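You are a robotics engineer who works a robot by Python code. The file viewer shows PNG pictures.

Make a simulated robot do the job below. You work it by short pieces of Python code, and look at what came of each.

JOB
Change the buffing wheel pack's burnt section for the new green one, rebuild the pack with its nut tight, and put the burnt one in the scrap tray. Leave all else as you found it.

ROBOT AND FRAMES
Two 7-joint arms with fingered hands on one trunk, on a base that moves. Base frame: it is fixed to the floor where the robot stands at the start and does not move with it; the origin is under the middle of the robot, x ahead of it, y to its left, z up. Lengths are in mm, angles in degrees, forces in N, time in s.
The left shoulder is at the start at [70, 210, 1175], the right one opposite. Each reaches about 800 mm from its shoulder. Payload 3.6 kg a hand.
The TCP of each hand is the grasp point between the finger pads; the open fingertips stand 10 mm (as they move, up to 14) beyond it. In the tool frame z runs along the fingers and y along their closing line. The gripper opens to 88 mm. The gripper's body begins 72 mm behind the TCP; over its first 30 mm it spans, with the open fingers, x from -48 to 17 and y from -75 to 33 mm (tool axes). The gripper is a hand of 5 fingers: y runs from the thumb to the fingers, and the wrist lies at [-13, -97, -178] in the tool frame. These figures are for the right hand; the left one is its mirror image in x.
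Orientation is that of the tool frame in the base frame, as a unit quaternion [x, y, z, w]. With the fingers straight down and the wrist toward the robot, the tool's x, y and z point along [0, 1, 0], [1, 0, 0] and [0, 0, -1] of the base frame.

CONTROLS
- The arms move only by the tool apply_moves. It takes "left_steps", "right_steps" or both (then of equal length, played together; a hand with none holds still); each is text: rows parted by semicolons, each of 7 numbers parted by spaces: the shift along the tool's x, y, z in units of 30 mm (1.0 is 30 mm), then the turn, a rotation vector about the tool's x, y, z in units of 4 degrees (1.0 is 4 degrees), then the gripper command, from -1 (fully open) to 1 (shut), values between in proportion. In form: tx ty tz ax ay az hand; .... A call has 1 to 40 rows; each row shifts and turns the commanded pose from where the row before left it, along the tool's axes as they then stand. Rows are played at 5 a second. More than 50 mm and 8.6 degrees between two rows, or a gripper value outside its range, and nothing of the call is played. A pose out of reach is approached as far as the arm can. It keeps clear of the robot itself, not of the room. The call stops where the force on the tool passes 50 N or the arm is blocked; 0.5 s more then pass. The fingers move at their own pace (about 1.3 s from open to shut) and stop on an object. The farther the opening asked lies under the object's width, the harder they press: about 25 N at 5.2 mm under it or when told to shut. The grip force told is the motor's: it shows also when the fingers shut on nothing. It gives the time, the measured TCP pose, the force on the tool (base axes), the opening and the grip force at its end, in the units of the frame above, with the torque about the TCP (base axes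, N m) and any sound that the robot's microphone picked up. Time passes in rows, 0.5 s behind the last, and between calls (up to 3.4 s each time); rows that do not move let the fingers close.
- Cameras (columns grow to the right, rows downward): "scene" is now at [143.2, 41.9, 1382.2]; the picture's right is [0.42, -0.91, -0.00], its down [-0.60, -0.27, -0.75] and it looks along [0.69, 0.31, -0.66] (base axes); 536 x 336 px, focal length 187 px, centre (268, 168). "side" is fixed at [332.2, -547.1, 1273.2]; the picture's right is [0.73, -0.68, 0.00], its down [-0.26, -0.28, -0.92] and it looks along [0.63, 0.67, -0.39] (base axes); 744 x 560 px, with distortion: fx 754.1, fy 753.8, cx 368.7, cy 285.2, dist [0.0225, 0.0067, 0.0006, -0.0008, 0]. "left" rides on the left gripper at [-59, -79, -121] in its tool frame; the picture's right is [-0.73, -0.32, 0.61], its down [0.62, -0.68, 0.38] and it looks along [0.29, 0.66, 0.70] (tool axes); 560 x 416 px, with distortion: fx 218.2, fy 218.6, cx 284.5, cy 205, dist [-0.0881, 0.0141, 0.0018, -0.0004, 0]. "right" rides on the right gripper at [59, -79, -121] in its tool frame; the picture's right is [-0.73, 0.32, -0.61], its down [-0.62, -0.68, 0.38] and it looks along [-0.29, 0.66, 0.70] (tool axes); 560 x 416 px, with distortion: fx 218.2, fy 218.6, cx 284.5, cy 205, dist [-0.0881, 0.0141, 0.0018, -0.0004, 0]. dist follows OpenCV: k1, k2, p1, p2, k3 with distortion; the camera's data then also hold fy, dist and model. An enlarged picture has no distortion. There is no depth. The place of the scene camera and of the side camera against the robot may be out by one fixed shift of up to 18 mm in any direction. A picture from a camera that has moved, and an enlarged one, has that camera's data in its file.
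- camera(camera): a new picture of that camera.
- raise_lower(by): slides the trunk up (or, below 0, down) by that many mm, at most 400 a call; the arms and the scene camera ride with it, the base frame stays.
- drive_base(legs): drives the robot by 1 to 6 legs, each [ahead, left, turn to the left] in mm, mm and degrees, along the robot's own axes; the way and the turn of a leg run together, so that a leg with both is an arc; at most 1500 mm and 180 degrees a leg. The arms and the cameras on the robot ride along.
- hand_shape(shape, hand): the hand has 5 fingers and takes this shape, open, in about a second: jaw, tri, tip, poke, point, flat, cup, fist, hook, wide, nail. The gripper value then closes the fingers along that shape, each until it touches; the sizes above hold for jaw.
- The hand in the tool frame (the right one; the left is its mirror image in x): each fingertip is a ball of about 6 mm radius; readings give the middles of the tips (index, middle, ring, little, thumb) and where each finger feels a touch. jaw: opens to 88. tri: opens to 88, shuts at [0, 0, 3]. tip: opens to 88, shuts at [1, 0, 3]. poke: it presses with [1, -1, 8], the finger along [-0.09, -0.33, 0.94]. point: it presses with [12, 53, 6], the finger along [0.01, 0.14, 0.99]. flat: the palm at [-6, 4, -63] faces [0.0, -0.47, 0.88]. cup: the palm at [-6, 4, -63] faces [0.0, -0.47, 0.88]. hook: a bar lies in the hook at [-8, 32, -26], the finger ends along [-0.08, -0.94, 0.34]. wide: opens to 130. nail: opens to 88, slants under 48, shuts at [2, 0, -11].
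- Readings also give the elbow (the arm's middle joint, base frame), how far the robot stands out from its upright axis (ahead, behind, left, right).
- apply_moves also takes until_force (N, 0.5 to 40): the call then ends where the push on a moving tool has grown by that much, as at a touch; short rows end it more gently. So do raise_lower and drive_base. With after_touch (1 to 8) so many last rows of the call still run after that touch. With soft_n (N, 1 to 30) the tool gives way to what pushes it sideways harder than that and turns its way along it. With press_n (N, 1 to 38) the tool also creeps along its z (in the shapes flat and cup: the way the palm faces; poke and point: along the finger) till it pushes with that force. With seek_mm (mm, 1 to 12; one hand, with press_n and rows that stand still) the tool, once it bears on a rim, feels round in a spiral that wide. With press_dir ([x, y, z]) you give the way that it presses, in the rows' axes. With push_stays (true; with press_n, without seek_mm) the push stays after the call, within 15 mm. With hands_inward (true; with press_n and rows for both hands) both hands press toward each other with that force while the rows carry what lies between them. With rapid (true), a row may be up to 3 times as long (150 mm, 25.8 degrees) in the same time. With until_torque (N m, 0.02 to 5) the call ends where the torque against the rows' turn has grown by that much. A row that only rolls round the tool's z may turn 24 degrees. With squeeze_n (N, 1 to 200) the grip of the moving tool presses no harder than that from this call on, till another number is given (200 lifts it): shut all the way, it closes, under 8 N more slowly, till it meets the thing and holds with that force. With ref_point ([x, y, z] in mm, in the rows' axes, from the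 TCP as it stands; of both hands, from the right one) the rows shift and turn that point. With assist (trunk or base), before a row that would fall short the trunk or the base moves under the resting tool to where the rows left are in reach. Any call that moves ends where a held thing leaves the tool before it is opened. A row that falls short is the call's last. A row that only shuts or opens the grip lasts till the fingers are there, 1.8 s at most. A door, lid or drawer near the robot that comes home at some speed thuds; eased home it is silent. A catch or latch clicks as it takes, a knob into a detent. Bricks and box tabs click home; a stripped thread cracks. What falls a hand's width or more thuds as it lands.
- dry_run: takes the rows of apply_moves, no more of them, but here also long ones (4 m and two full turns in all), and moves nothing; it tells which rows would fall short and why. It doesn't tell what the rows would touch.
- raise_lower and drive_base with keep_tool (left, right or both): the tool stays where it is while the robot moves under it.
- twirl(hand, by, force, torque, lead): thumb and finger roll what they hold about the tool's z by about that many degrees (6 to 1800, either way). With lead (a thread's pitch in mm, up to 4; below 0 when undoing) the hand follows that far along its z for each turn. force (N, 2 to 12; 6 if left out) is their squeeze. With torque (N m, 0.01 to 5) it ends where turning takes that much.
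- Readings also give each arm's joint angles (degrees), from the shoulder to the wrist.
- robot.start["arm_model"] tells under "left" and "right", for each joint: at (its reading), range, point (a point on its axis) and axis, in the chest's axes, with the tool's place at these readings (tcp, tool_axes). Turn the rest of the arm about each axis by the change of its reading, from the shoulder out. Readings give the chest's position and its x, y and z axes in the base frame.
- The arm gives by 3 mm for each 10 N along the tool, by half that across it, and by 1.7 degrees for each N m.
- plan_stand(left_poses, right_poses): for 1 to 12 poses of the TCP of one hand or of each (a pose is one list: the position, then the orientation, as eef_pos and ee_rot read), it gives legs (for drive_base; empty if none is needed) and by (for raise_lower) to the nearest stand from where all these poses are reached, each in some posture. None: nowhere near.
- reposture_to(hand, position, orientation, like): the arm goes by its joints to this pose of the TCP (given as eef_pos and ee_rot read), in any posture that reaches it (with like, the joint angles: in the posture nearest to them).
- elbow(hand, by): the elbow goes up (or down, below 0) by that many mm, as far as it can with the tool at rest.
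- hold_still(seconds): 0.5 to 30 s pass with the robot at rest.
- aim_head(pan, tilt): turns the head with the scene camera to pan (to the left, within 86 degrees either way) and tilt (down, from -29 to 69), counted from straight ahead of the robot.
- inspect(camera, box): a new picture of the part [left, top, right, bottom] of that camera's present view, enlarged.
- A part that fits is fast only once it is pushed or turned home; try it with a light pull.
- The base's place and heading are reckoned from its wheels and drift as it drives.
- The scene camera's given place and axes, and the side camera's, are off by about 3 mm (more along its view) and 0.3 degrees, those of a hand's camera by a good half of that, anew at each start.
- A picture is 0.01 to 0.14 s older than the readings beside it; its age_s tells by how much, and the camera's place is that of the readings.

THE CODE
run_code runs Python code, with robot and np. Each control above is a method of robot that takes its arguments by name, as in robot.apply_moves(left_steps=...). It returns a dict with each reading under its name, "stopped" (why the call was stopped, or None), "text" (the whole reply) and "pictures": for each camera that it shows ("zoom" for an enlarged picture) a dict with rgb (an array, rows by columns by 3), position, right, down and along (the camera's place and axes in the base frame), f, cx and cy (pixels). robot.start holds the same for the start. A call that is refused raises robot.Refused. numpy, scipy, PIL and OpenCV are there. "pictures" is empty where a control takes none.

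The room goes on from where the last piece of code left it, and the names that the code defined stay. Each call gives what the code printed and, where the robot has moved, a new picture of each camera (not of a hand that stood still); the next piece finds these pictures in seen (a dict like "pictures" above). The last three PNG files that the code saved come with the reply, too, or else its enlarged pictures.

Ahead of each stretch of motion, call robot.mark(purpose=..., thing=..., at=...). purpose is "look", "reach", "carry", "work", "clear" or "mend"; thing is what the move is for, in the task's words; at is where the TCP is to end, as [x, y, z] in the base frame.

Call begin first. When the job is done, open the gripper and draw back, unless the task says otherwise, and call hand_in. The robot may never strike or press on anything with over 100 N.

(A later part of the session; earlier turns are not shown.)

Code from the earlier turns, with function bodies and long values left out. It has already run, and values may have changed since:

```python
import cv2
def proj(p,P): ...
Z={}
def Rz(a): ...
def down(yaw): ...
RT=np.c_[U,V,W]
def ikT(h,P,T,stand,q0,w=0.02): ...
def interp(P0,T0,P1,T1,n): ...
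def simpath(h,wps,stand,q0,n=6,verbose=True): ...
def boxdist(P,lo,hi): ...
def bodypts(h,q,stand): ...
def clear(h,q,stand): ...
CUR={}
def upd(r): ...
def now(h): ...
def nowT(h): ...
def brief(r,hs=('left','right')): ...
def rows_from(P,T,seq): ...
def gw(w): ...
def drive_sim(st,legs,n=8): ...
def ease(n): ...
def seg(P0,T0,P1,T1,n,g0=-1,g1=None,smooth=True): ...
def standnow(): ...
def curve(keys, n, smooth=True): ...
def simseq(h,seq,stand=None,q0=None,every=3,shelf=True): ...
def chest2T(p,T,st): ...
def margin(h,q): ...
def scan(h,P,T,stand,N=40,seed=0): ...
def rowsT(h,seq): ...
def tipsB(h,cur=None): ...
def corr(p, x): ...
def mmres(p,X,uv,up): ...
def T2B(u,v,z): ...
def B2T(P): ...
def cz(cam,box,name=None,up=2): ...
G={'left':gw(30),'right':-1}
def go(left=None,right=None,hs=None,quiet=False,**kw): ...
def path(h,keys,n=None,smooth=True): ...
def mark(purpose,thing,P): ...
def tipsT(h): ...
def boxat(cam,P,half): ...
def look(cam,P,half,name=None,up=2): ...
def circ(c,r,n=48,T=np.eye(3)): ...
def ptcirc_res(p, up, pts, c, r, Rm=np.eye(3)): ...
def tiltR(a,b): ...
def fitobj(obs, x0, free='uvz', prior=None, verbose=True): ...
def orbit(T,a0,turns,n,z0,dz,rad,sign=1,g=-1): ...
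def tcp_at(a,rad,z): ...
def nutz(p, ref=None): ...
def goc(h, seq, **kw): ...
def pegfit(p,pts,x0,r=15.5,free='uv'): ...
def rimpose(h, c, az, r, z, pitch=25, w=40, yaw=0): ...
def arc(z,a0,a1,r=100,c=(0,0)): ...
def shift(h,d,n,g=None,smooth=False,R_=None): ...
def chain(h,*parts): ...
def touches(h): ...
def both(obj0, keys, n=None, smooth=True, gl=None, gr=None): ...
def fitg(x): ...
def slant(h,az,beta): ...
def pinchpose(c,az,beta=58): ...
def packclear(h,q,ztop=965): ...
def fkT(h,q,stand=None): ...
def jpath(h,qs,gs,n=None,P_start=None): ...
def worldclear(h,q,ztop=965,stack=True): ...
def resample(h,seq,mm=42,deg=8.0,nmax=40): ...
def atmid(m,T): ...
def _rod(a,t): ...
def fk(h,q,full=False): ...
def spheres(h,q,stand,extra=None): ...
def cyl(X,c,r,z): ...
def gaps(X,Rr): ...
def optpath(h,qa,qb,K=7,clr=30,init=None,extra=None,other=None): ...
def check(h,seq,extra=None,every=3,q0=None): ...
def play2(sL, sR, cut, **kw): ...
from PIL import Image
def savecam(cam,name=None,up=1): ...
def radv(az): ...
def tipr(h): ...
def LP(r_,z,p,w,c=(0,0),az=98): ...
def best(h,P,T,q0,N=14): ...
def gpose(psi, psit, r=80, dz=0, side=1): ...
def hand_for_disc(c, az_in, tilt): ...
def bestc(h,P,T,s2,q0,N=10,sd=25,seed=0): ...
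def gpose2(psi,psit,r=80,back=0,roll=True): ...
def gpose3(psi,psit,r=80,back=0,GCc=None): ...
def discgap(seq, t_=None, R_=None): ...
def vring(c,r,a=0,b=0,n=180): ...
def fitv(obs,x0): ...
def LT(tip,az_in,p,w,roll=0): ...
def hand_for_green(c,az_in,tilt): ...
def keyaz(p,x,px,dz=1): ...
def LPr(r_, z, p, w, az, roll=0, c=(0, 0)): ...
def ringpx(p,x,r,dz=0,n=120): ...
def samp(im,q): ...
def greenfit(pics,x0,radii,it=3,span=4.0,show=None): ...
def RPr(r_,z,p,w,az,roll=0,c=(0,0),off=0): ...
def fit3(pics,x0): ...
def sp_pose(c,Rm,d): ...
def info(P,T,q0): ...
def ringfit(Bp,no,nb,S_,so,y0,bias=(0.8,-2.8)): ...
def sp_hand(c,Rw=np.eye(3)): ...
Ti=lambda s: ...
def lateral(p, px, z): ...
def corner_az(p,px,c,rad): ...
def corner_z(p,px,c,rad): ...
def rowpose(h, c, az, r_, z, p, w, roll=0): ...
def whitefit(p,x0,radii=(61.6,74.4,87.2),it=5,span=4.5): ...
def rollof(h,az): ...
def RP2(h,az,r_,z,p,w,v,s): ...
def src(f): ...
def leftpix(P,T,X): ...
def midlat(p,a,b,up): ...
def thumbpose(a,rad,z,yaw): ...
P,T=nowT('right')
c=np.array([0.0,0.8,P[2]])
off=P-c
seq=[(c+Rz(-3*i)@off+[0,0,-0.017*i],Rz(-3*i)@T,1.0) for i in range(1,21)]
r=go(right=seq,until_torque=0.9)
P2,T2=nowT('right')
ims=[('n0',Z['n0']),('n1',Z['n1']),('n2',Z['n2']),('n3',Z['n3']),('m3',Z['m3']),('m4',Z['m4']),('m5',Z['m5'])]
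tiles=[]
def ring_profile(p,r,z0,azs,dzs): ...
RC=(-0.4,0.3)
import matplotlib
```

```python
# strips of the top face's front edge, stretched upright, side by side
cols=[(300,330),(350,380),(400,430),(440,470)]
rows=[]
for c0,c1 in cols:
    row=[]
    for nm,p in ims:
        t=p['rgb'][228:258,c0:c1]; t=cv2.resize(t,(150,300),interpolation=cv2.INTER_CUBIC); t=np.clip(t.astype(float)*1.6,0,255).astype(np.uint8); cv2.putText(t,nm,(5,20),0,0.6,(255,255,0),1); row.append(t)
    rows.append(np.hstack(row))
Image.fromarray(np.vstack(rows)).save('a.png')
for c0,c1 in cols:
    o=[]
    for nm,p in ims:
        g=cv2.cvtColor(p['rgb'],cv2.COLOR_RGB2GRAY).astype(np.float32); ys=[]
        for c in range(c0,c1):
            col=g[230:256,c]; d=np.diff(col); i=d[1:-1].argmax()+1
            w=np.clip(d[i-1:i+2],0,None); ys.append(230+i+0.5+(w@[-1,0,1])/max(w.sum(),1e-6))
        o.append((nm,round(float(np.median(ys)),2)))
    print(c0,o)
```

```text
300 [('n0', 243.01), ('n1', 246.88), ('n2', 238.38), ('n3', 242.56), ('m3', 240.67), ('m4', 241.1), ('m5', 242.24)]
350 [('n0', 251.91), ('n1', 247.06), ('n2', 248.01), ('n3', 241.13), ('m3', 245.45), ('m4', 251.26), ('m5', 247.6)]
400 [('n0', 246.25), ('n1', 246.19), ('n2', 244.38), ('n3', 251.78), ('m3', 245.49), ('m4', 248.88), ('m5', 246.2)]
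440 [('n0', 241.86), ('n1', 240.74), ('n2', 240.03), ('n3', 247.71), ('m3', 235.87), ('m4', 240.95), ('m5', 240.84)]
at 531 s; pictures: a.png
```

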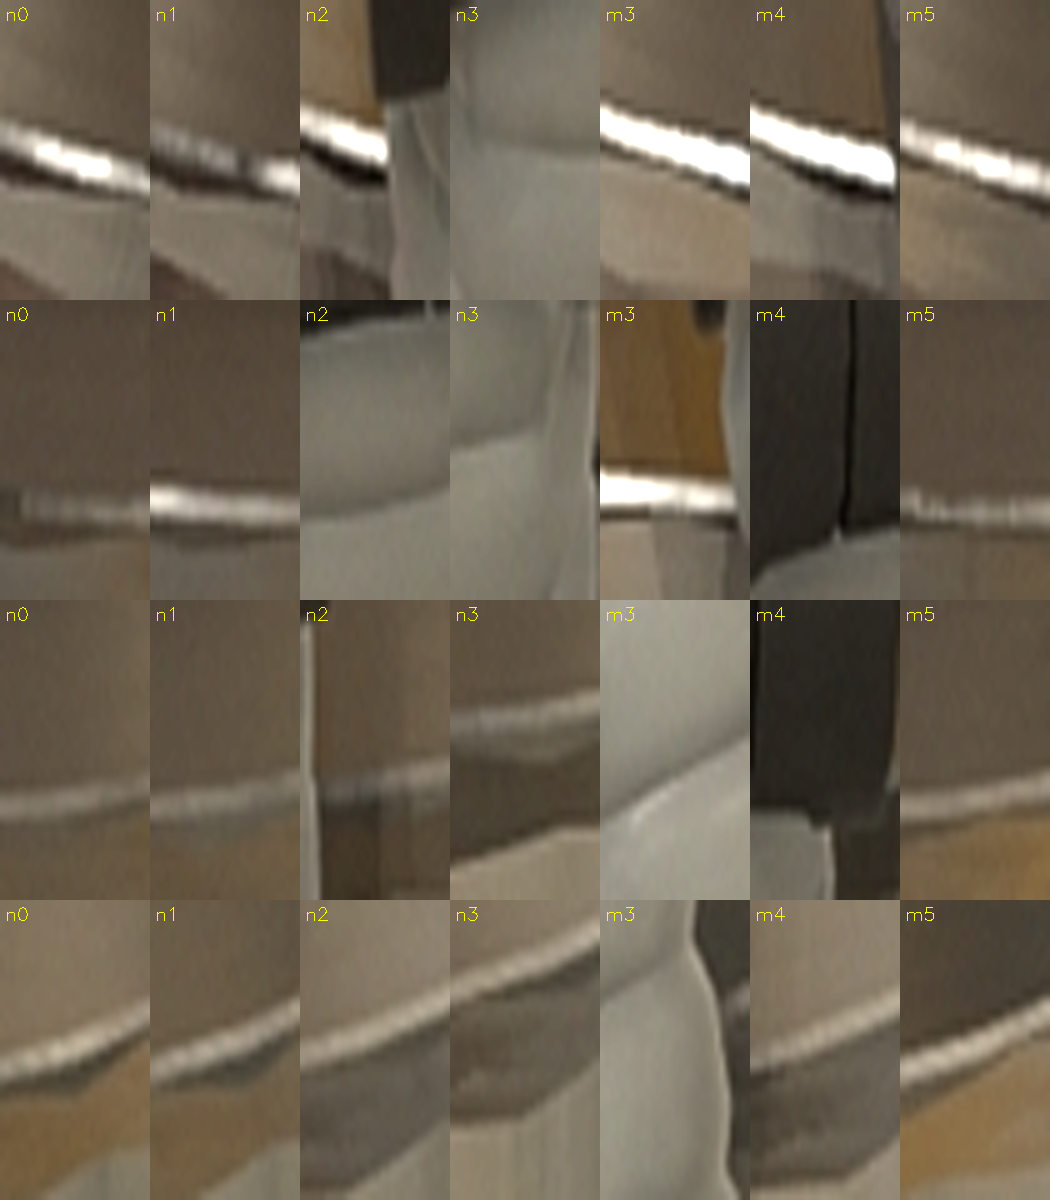

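```python
mark('work','tighten the nut',[0,0.5,1054])
P,T=nowT('right')
r=go(right=[(P,T,gw(76))]); print(r['right_fingertips'],r.get('right_touch'))
P,T=nowT('right'); T40=down(40); Pc=np.array([0.0,0.3,1054.0])
if not r.get('right_touch'):
    r=go(right=seg(P,T,Pc,T40,6,gw(76),gw(70))); print(r['right_fingertips'],r.get('right_touch'))
Z['m6']=cz('side',[385,200,490,310],'c.png',1.5); print(nutz(Z['m6']))
Z['r6']=look('right',[0,0,1052],62,'a.png')
```

```text
t 534.3 stopped: None
right T [  -0.6   12.5 1055.6] z [-0.    0.01 -1.  ] y [ 1.    0.04 -0.  ] F [ 0.12 -0.07  0.8 ] M [0.01 0.02 0.03] w 75.6 gf 0.1
   q [90.5, -18.0, -102.3, 72.4, -123.7, 78.9, -83.8] elb [-129. -292. 1292.]
  > right joints allow a turn about the tool's z of: [0.0, -70.0]
[[7.0, 44.0, 3.0], [-8.9, 43.0, 2.8], [-21.2, -6.4, -46.2], [-30.5, -6.2, -53.4], [0.1, -44.9, 2.8]] None
Traceback (most recent call last):
  File "code206", line 7, in <module>
    r=go(right=seg(P,T,Pc,T40,6,gw(76),gw(70))); print(r['right_fingertips'],r.get('right_touch'))
  File "code30", line 9, in go
    r=upd(robot.apply_moves(**a,**kw))
          ~~~~~~~~~~~~~~~~~^^^^^^^^^^
Refused: row 3 steps farther than a row can; nothing moved
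at 534 s; pictures: scene, right, side
```

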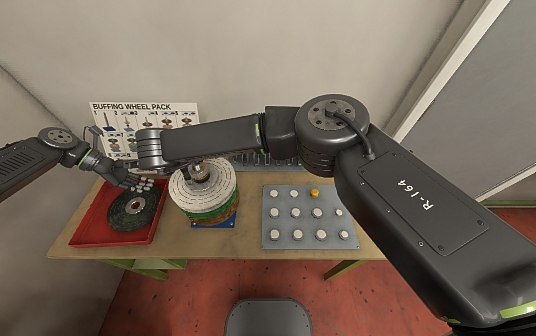

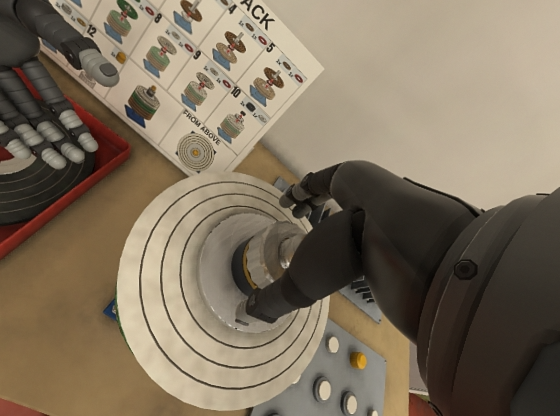

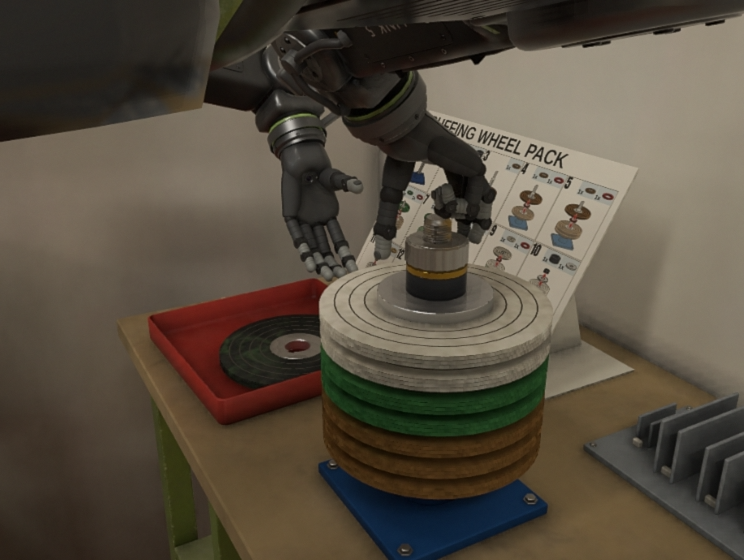

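```python
P,T=nowT('right')
r=go(right=seg(P,T,Pc,T40,6,gw(76),gw(70),smooth=False)); print(r['right_fingertips'],r.get('right_touch'))
Z['m6']=cz('side',[385,200,490,310],'c.png',1.5); print(nutz(Z['m6']))
Z['r6']=look('right',[0,0,1052],62,'a.png')
```

```text
t 538.2 stopped: None
right T [   1.1  -11.7 1054. ] z [ 0.01 -0.01 -1.  ] y [ 0.79  0.61 -0.  ] F [-0.02  0.1   0.2 ] M [-0.03  0.    0.03] w 70.2 gf 0.1
   q [83.8, -3.2, -94.5, 84.6, -127.4, 64.2, -120.8] elb [-107. -370. 1260.]
  > right joints allow a turn about the tool's z of: [50.0, -30.0]
[[6.9, 40.7, 2.7], [-7.8, 41.0, 3.2], [-20.9, -6.2, -46.1], [-30.1, -6.2, -52.4], [0.2, -41.7, 3.6]] None
(np.float64(0.0), 0.6)
at 539 s; pictures: scene, right, side, c.png, a.png
```

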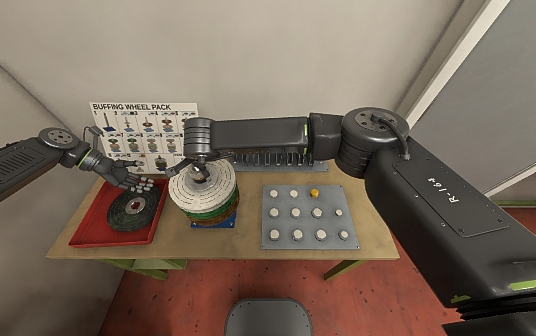

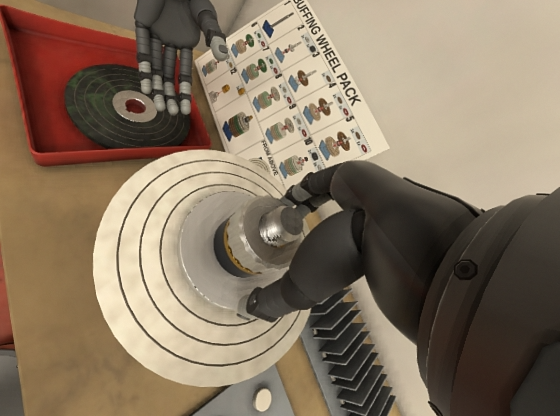

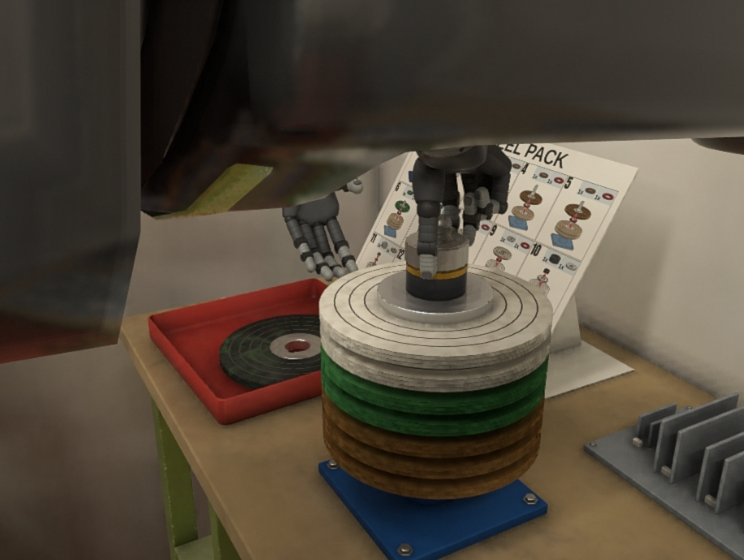

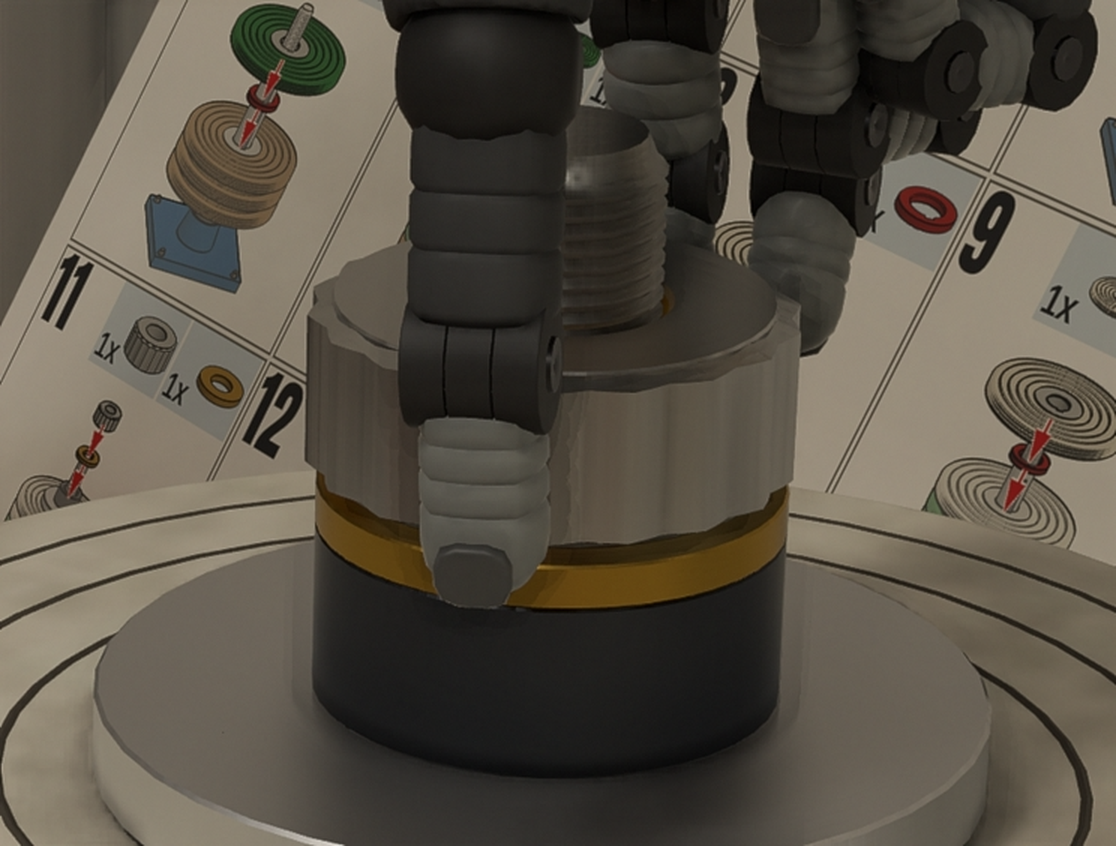

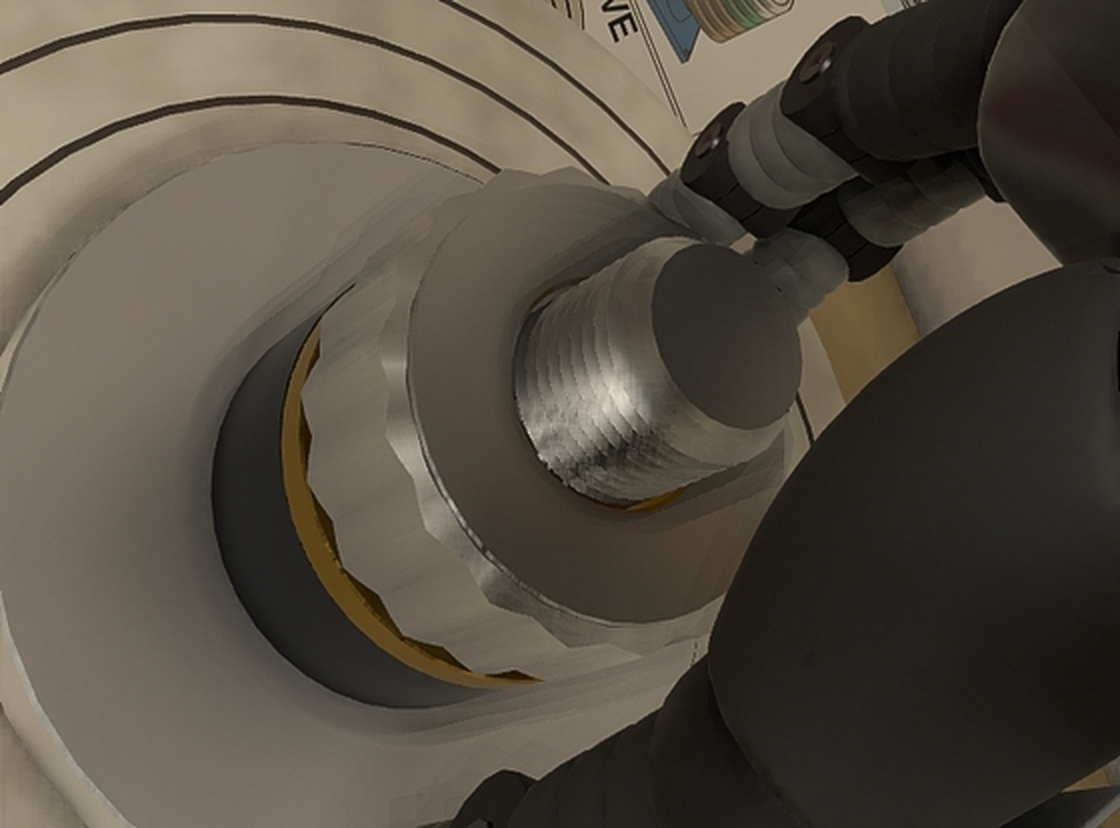

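```python
P,T=nowT('right'); T42=down(42)
r=go(right=seg(P,T,Pc,T42,3,gw(70),gw(70),smooth=False)); print(r['right_fingertips'],r.get('right_touch'))
P,T=nowT('right')
if np.linalg.norm((P-Pc)[:2])<2.2:
    r=go(right=[(Pc,T42,gw(63)),(Pc,T42,1.0)]); print(r['right_fingertips'],r.get('right_touch'))
Z['m7']=cz('side',[385,200,490,310],'c.png',1.5); print(nutz(Z['m7']))
Z['r7']=look('right',[0,0,1052],62,'a.png'); Z['l7']=look('left',[0,0,1050],40,'b.png')
```

```text
t 542.2 stopped: None
right T [  -2.    -0.7 1053.5] z [ 0. -0. -1.] y [ 0.74  0.67 -0.  ] F [ 0.56 -0.17 -0.2 ] M [-0.01 -0.   -0.01] w 70.2 gf 0.1
   q [83.6, -4.3, -94.3, 82.4, -125.3, 61.0, -125.9] elb [-111. -362. 1261.]
  > right joints allow a turn about the tool's z of: [50.0, -30.0]
[[6.9, 40.7, 2.7], [-7.8, 41.0, 3.2], [-20.9, -6.2, -46.1], [-30.1, -6.2, -52.4], [0.2, -41.7, 3.6]] None
(np.float64(0.0), 0.76)
at 544 s; pictures: scene, right, side, c.png, a.png, b.png
```

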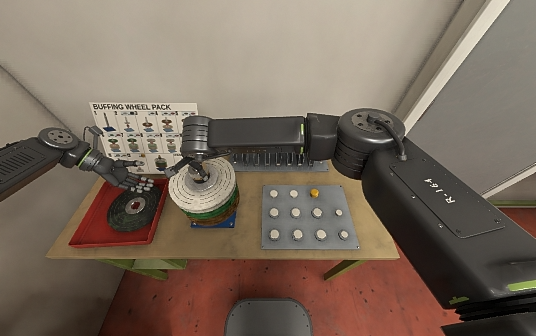

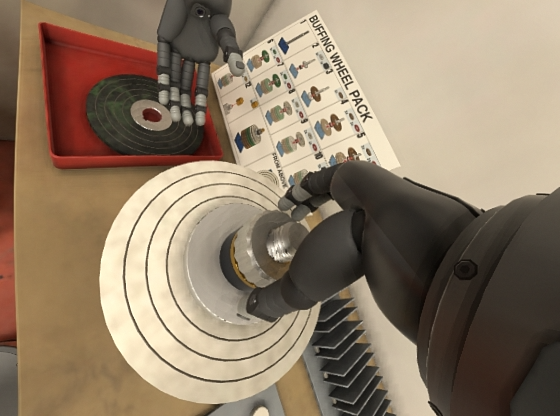

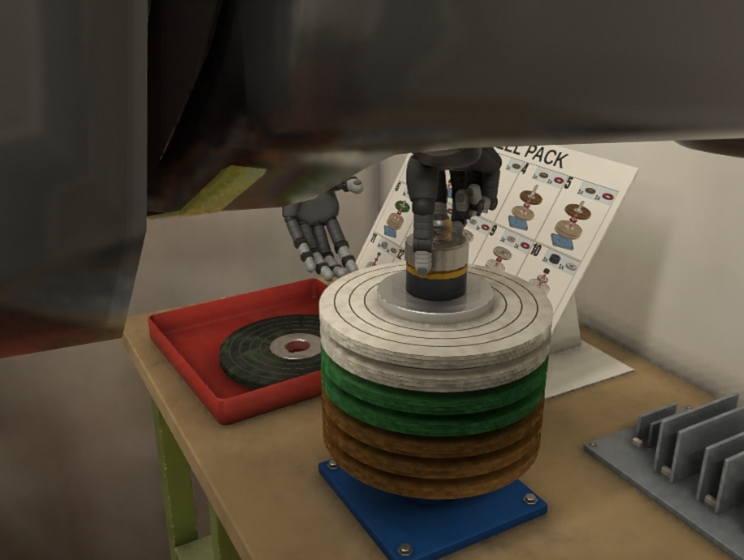

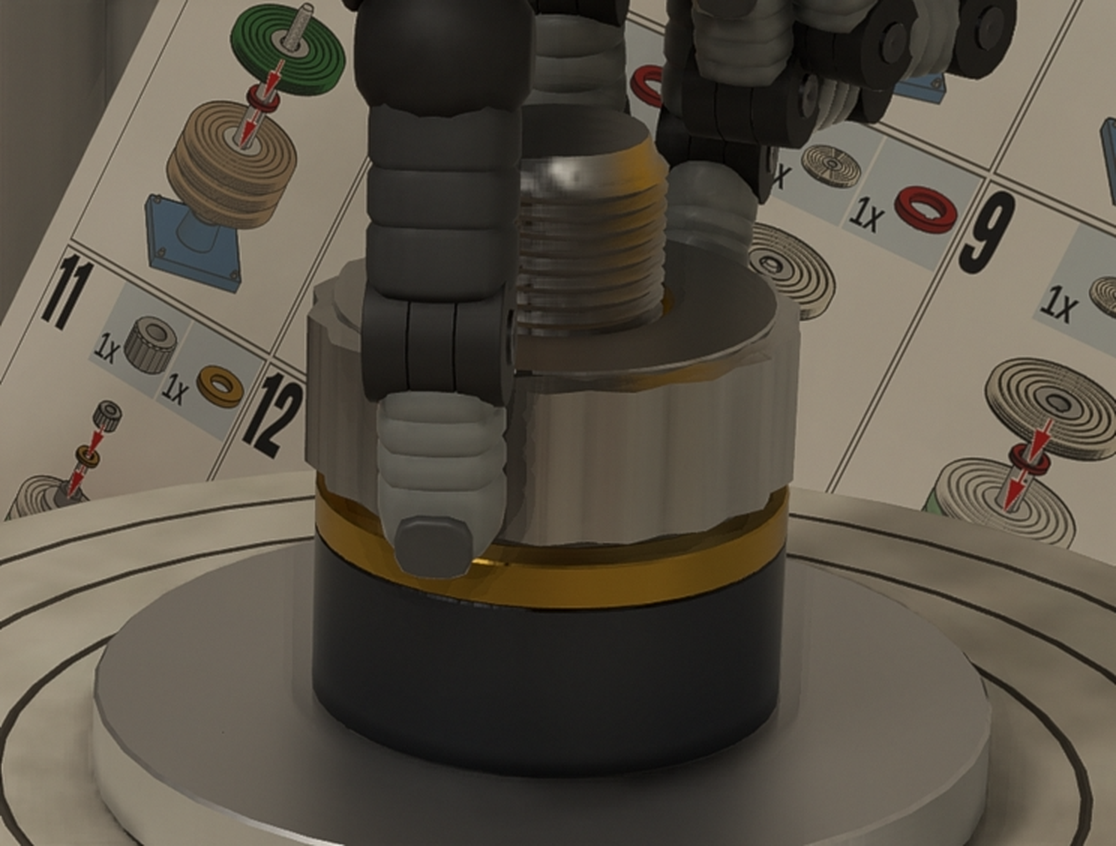

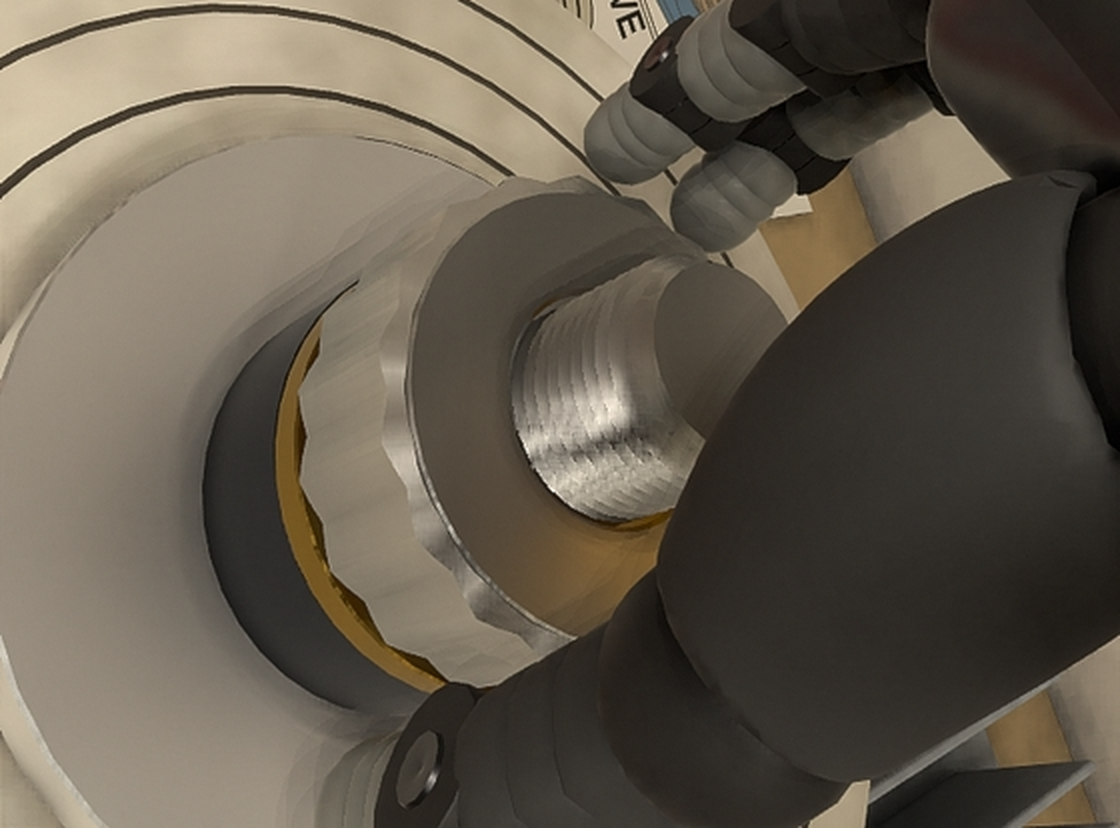

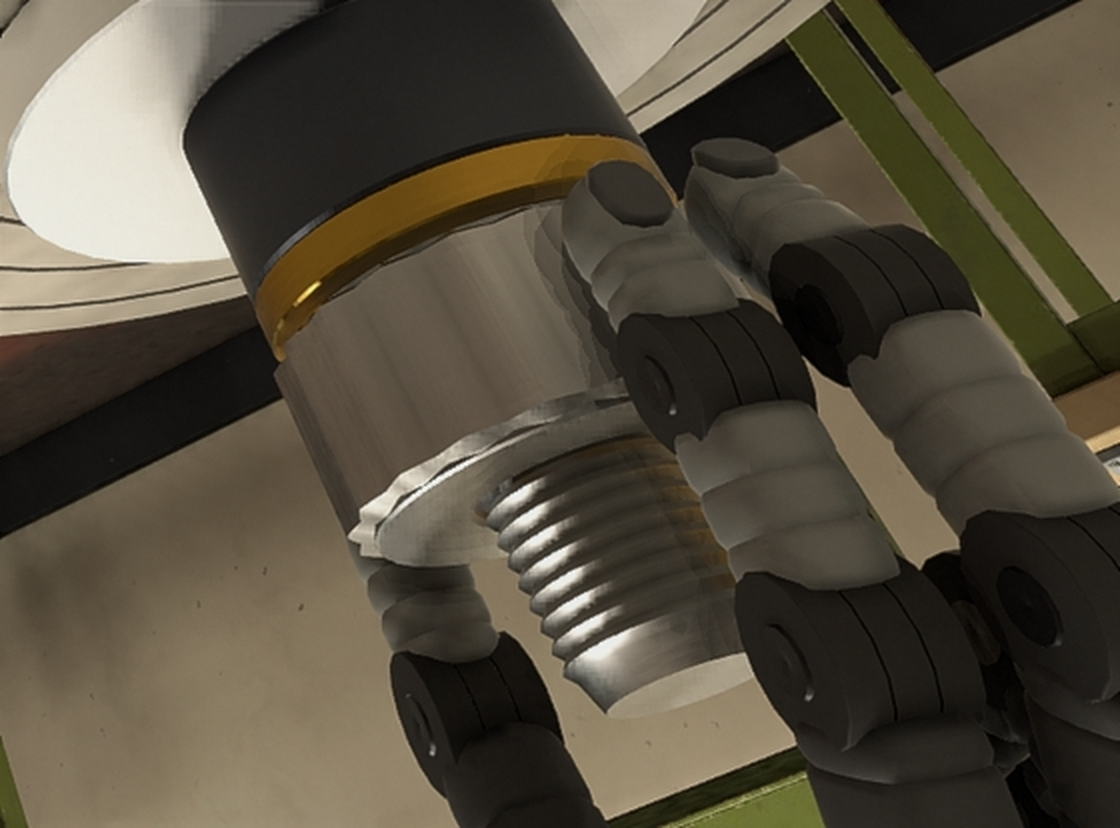

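```python
P,T=nowT('right'); P1=P+[1.5,0.8,0.3]
r=go(right=[(P1,T,gw(63)),(P1,T,1.0)]); print(r['right_fingertips'],r.get('right_touch'))
def axistorque(r,c=(0,0.3)):
    P,_=nowT('right'); F=RT.T@np.array(r['right_wrist_force']); M=RT.T@np.array(r['right_torque']); d=(P[:2]-c)/1000
    return round(M[2]+d[0]*F[1]-d[1]*F[0],3)
Z['m8']=cz('side',[385,200,490,310])
P,T=nowT('right'); c=np.array([0.0,0.3,P[2]]); off=P-c
seq=[(c+Rz(-2*i)@off,Rz(-2*i)@T,1.0) for i in range(1,12)]
r=go(right=seq,until_torque=0.7); print(r['right_fingertips'],r.get('right_touch'),'torque about the axis',axistorque(r))
P2,T2=nowT('right'); print('yaw',np.degrees(np.arctan2(T2[1,1],T2[0,1])))
Z['m9']=cz('side',[385,200,490,310],'c.png',1.5); print(nutz(Z['m9']))
Z['l9']=look('left',[0,0,1050],40,'b.png')
```

```text
t 547.8 stopped: None
right T [   0.7    2.1 1053.4] z [-0. -0. -1.] y [ 0.74  0.67 -0.  ] F [-1.95 -1.3  -0.7 ] M [0.02 0.05 0.  ] w 39.7 gf 25.5
   q [83.5, -4.6, -94.2, 81.7, -125.0, 60.8, -126.5] elb [-112. -361. 1257.]
  > right_touch: [[6.9, 26.5, 2.9], [-6.9, 26.3, 3.2], -, -, [0.2, -27.1, 3.8]]
  > right joints allow a turn about the tool's z of: [50.0, -30.0]
[[8.5, 29.3, 2.5], [-7.9, 29.2, 3.5], [-20.8, -6.4, -51.8], [-30.3, -7.5, -56.8], [-0.2, -30.6, 3.6]] [[6.9, 26.5, 2.9], [-6.9, 26.3, 3.2], None, None, [0.2, -27.1, 3.8]]
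t 551.4 stopped: stopped in row 10 (right hand): the torque grew by the amount asked; the commanded pose is now the measured one
right T [   2.1    0.1 1054. ] z [-0. -0. -1.] y [ 0.89  0.46 -0.  ] F [ 1.09 -0.66 -0.9 ] M [-0.02 -0.03  0.54] w 38.2 gf 25.1
   q [83.8, -7.3, -94.9, 81.5, -130.0, 69.5, -110.0] elb [-114. -345. 1263.]
  > right_touch: [[7.2, 25.9, 3.1], [-7.2, 24.8, 3.2], -, -, [3.7, -28.1, 2.8]]
  > right joints allow a turn about the tool's z of: [40.0, -40.0]
  > stopped in row 10 (right hand): the torque grew by the amount asked; the commanded pose is now the measured one
[[8.1, 27.6, 3.4], [-7.7, 28.3, 3.0], [-21.4, -3.9, -54.9], [-31.6, -4.4, -60.0], [3.5, -31.1, 2.1]] [[7.2, 25.9, 3.1], [-7.2, 24.8, 3.2], None, None, [3.7, -28.1, 2.8]] torque about the axis 0.539
yaw 27.447145968350288
(np.float64(0.0), 0.75)
at 552 s; pictures: scene, right, side, c.png, b.png
```

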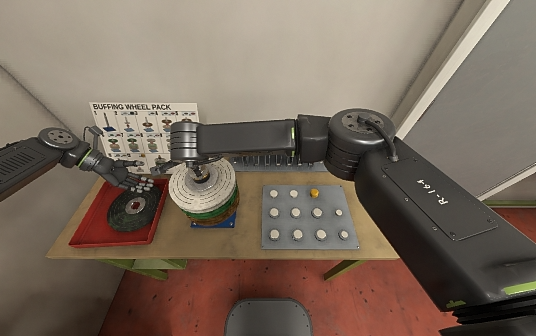

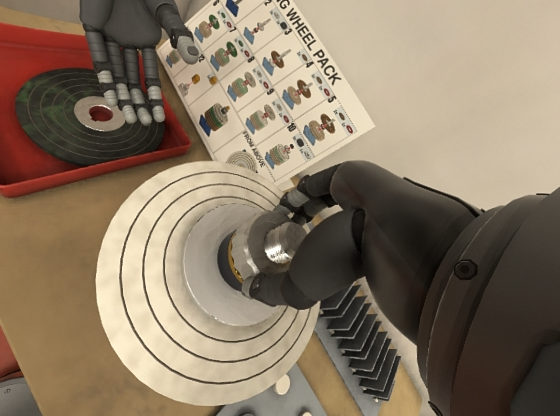

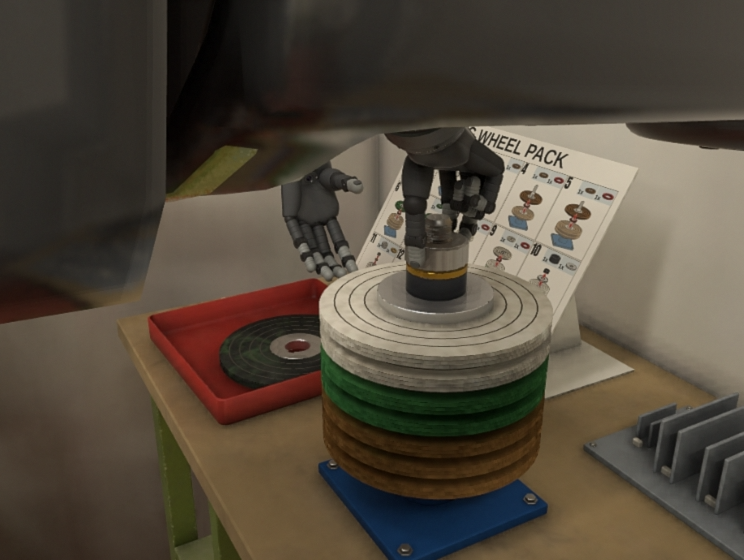

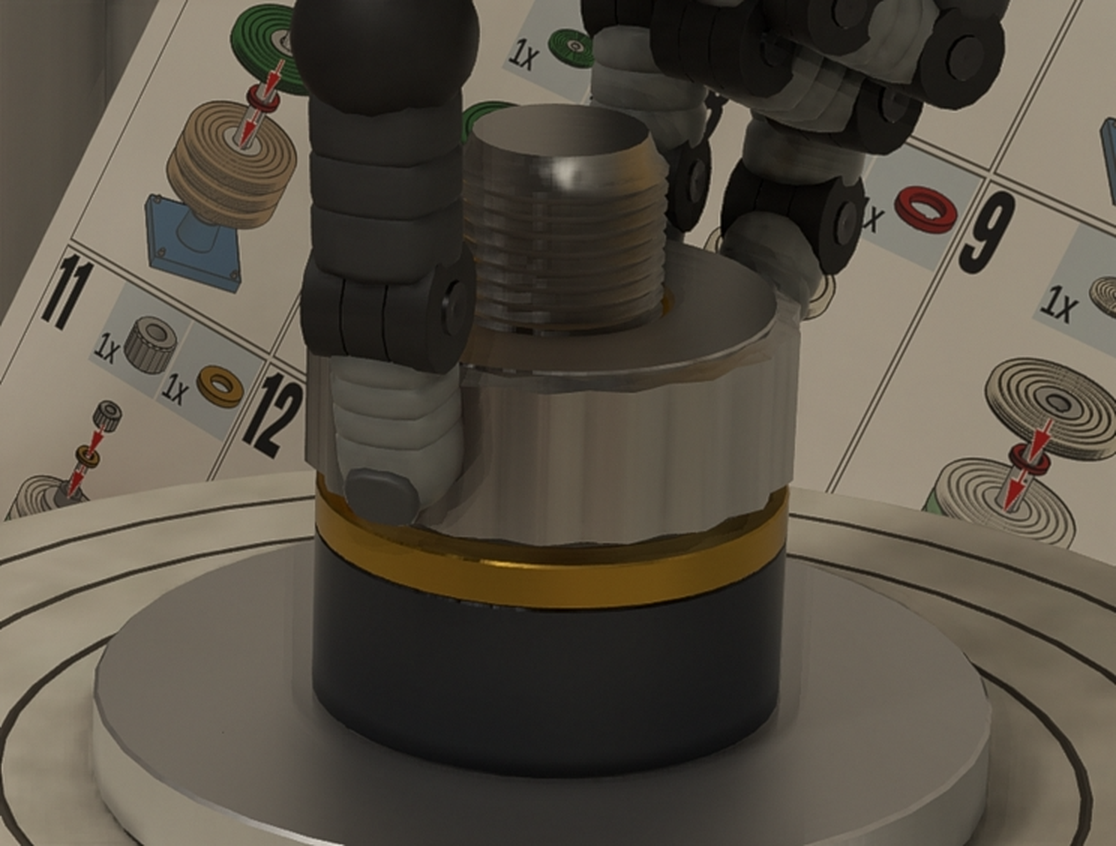

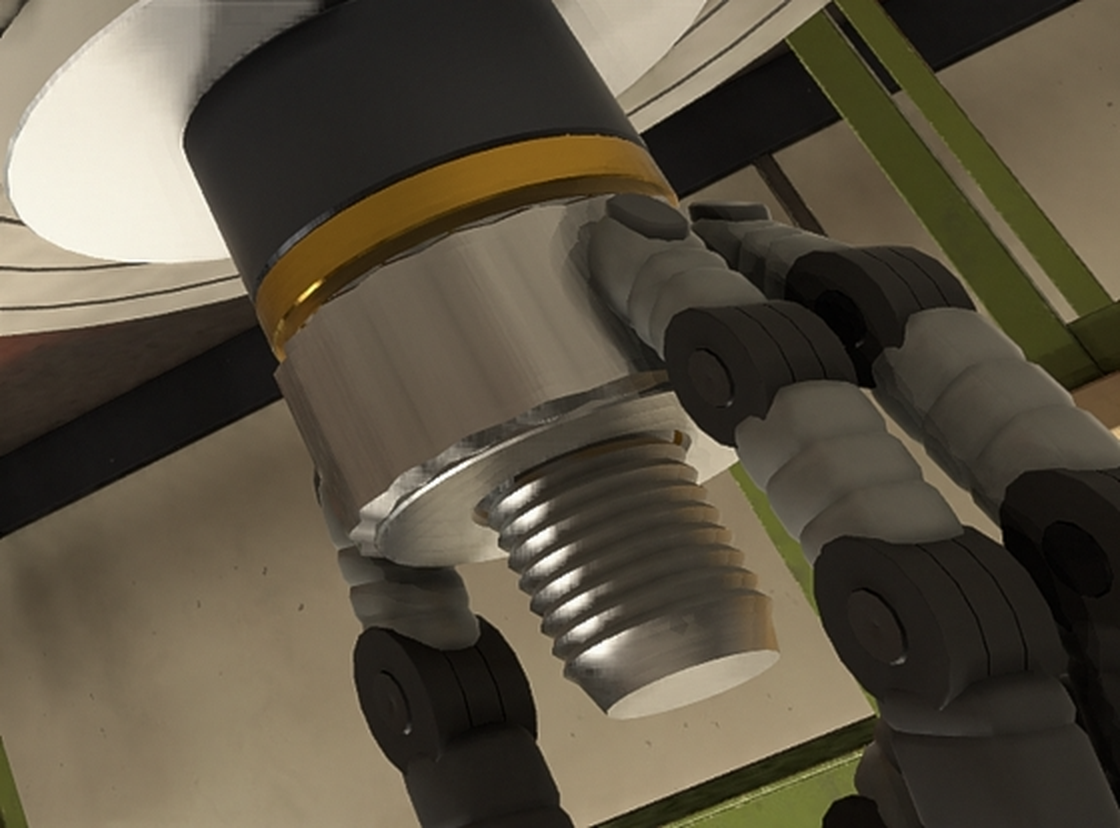

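```python
P,T=nowT('right'); Tc=down(25); G['right']=gw(72)
seq=[(P,T,gw(72))]+path('right',[(P+[0,0,22],T,gw(72)),([6,-70,1090],down(26),gw(68)),([45,-300,985],Tc,gw(58)),([57.3,-388,880],Tc,gw(52)),([57.5,-391.5,853],Tc,gw(52))],n=19)
check('right',seq,every=3)
d=robot.dry_run(right_steps=rowsT('right',seq))['text']; print(d)
if d.startswith('every row'):
    mark('reach','yellow cap',[57.5,-391.5,822])
    r=go(right=seq); print(tipsT('right'))
    Z['a']=look('right',[57,-391.5,822],42,'a.png'); Z['c']=cz('side',[385,200,490,310],'c.png',1.5); print(nutz(Z['c']))
```

```text
2 [   2.    0. 1076.] e 0.0 q [  86.   -7.  -93.   81. -128.   71. -112.] dq 1 gap 13 (1, 12)
5 [   8.  -88. 1089.] e 0.0 q [  87.    9.  -93.   98. -127.   73. -110.] dq 5 gap 51 (1, 13)
8 [  22. -180. 1061.] e 0.0 q [  85.   25.  -95.  108. -130.   67. -113.] dq 5 gap 71 (0, 13)
11 [  39. -266. 1010.] e 0.0 q [  80.   38.  -99.  109. -134.   56. -120.] dq 3 gap 145 (0, 13)
14 [  51. -341.  951.] e 0.0 q [  75.   47. -102.  104. -137.   44. -126.] dq 4 gap 104 (2, 13)
17 [  57. -389.  875.] e 0.0 q [  68.   47. -105.   92. -141.   31. -129.] dq 3 gap 28 (2, 13)
19 [  58. -392.  853.] e 0.0 q [  65.   46. -104.   88. -142.   28. -129.] dq 0 gap 7 (2, 13)
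every row is in reach
right fingertips at the last pose, as now bent (base frame): [[767.0, -526.0, 849.0], [770.0, -542.0, 849.0], [741.0, -560.0, 907.0], [741.0, -570.0, 912.0], [711.0, -542.0, 849.0]]
t 559.8 stopped: None
right T [  50.  -392.7  853.6] z [ 0. -0. -1.] y [0.91 0.41 0.  ] F [ 0.17 -0.68  0.3 ] M [-0.01 -0.02 -0.01] w 52.1 gf 0.0
   q [69.0, 46.2, -110.2, 91.4, -147.8, 28.4, -119.7] elb [-197. -617. 1199.]
  > right joints allow a turn about the tool's z of: [140.0, -20.0]
[[  76.56 -373.17  850.26]
 [  83.42 -385.55  849.61]
 [  52.89 -413.39  900.95]
 [  55.54 -424.24  906.08]
 [  19.74 -405.82  851.41]]
(np.float64(12.26), 0.15)
at 561 s; pictures: scene, right, side, a.png, c.png
```

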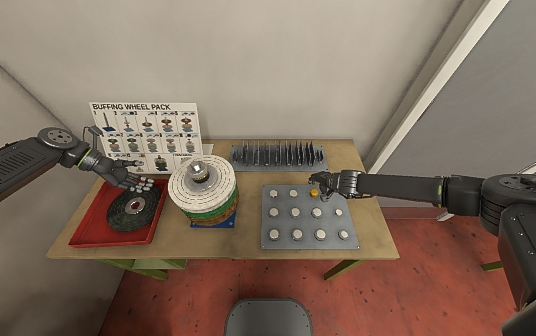

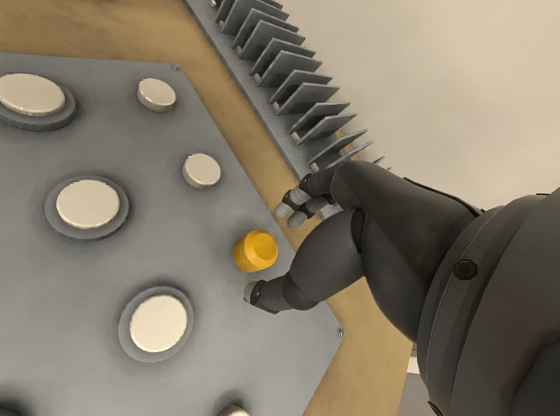

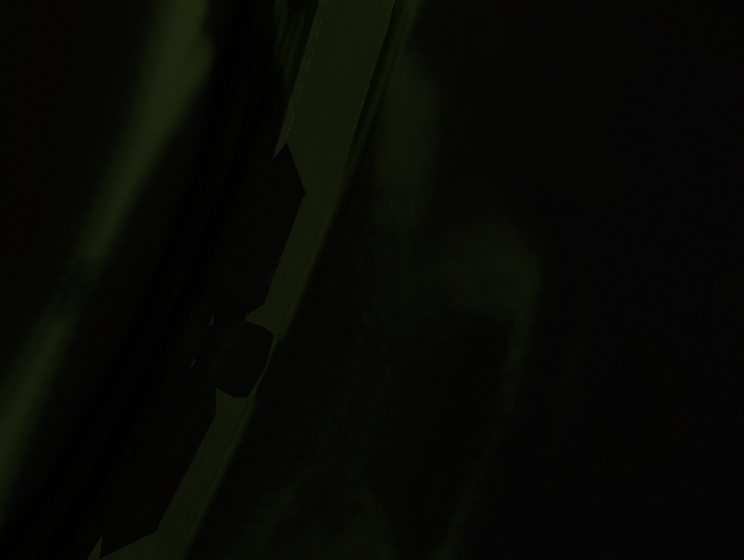

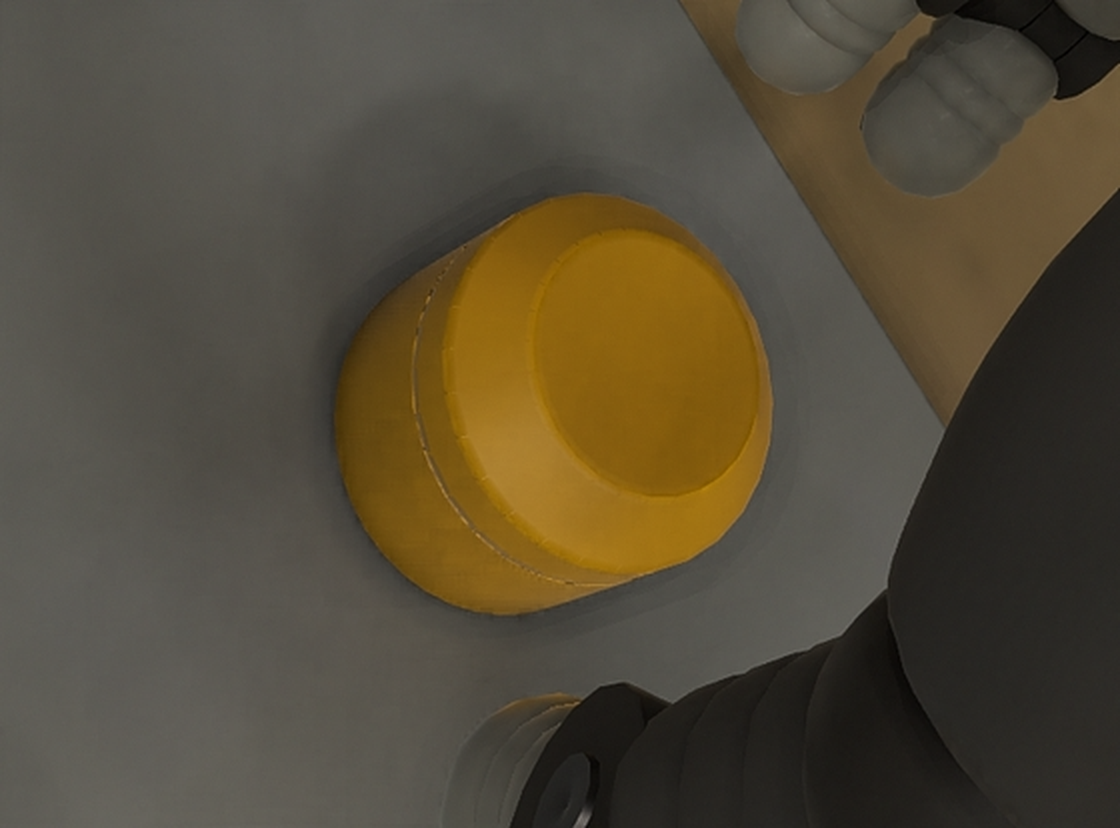

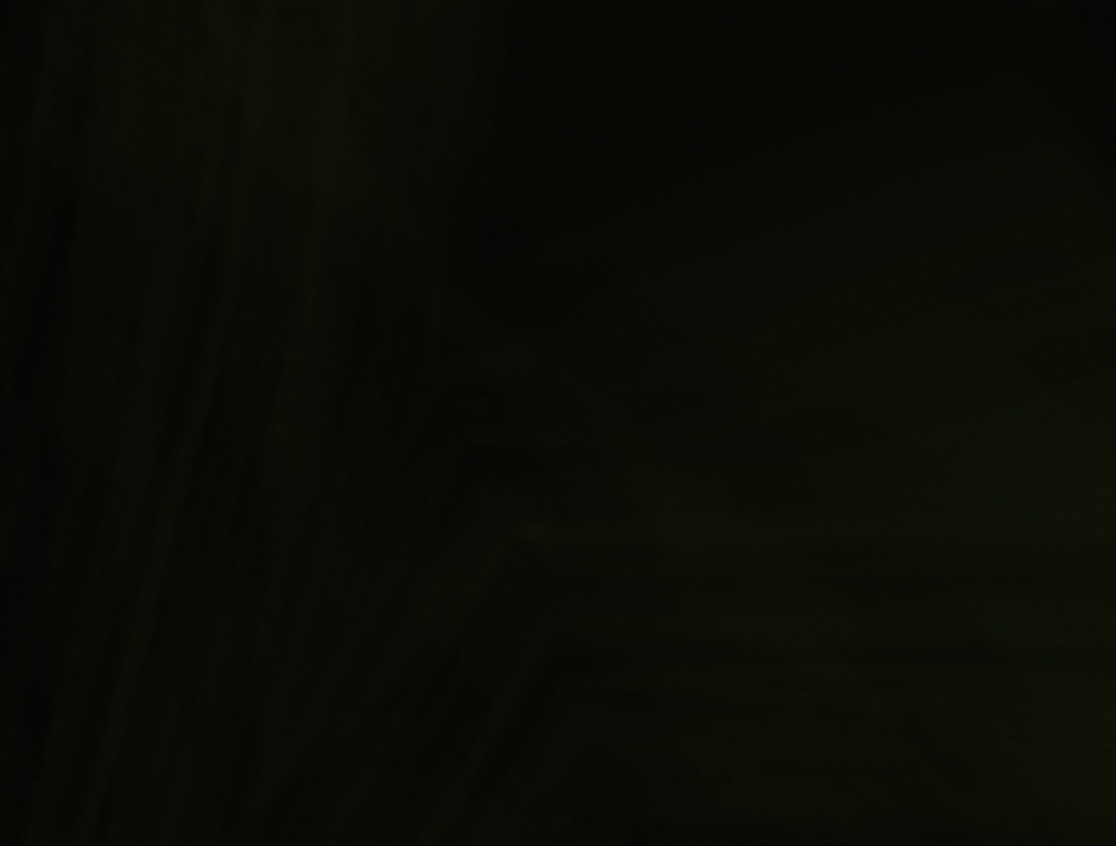

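```python
A=Z['a']
capA=[(A,2,[(531,335),(555,262),(630,229),(715,268),(760,380),(730,465),(665,496),(580,455)],11,24),(A,2,[(336,410),(345,360),(355,510),(420,588),(500,615)],16,0),(A,2,[(447,360),(465,275),(580,193),(470,460),(540,545),(620,574),(773,410)],16,19)]
x=fitobj(capA,[57,-391,809.2],'uv'); fitobj(capA,[57,-391,809.2],'uvzab')
Pk=np.array([x[0]+0.5,x[1]+0.3,823.0])
r=go(right=path('right',[(Pk+[-1,0,19],Tc,gw(52)),(Pk,Tc,gw(48))],n=6)); print(tipsT('right')[[0,1,4]])
print(nowT('right')[0]-Pk)
```

```text
fit [  58.2  -390.89  809.2     0.      0.  ] rms 0.21
fit [  57.2  -390.86  810.38   -0.34    0.92] rms 0.14
t 564.1 stopped: None
right T [  58.8 -390.8  821.3] z [-0. -0. -1.] y [ 0.91  0.42 -0.  ] F [ 0.56 -0.58  0.3 ] M [-0.    0.02  0.03] w 48.3 gf 0.0
   q [65.5, 42.3, -110.1, 83.7, -148.5, 24.1, -120.3] elb [-192. -603. 1186.]
  > right joints allow a turn about the tool's z of: [140.0, -20.0]
[[  82.88 -372.12  818.15]
 [  89.04 -384.48  817.36]
 [  30.99 -404.28  819.55]]
[ 0.13 -0.26 -1.7 ]
at 564 s; pictures: scene, right, side
```

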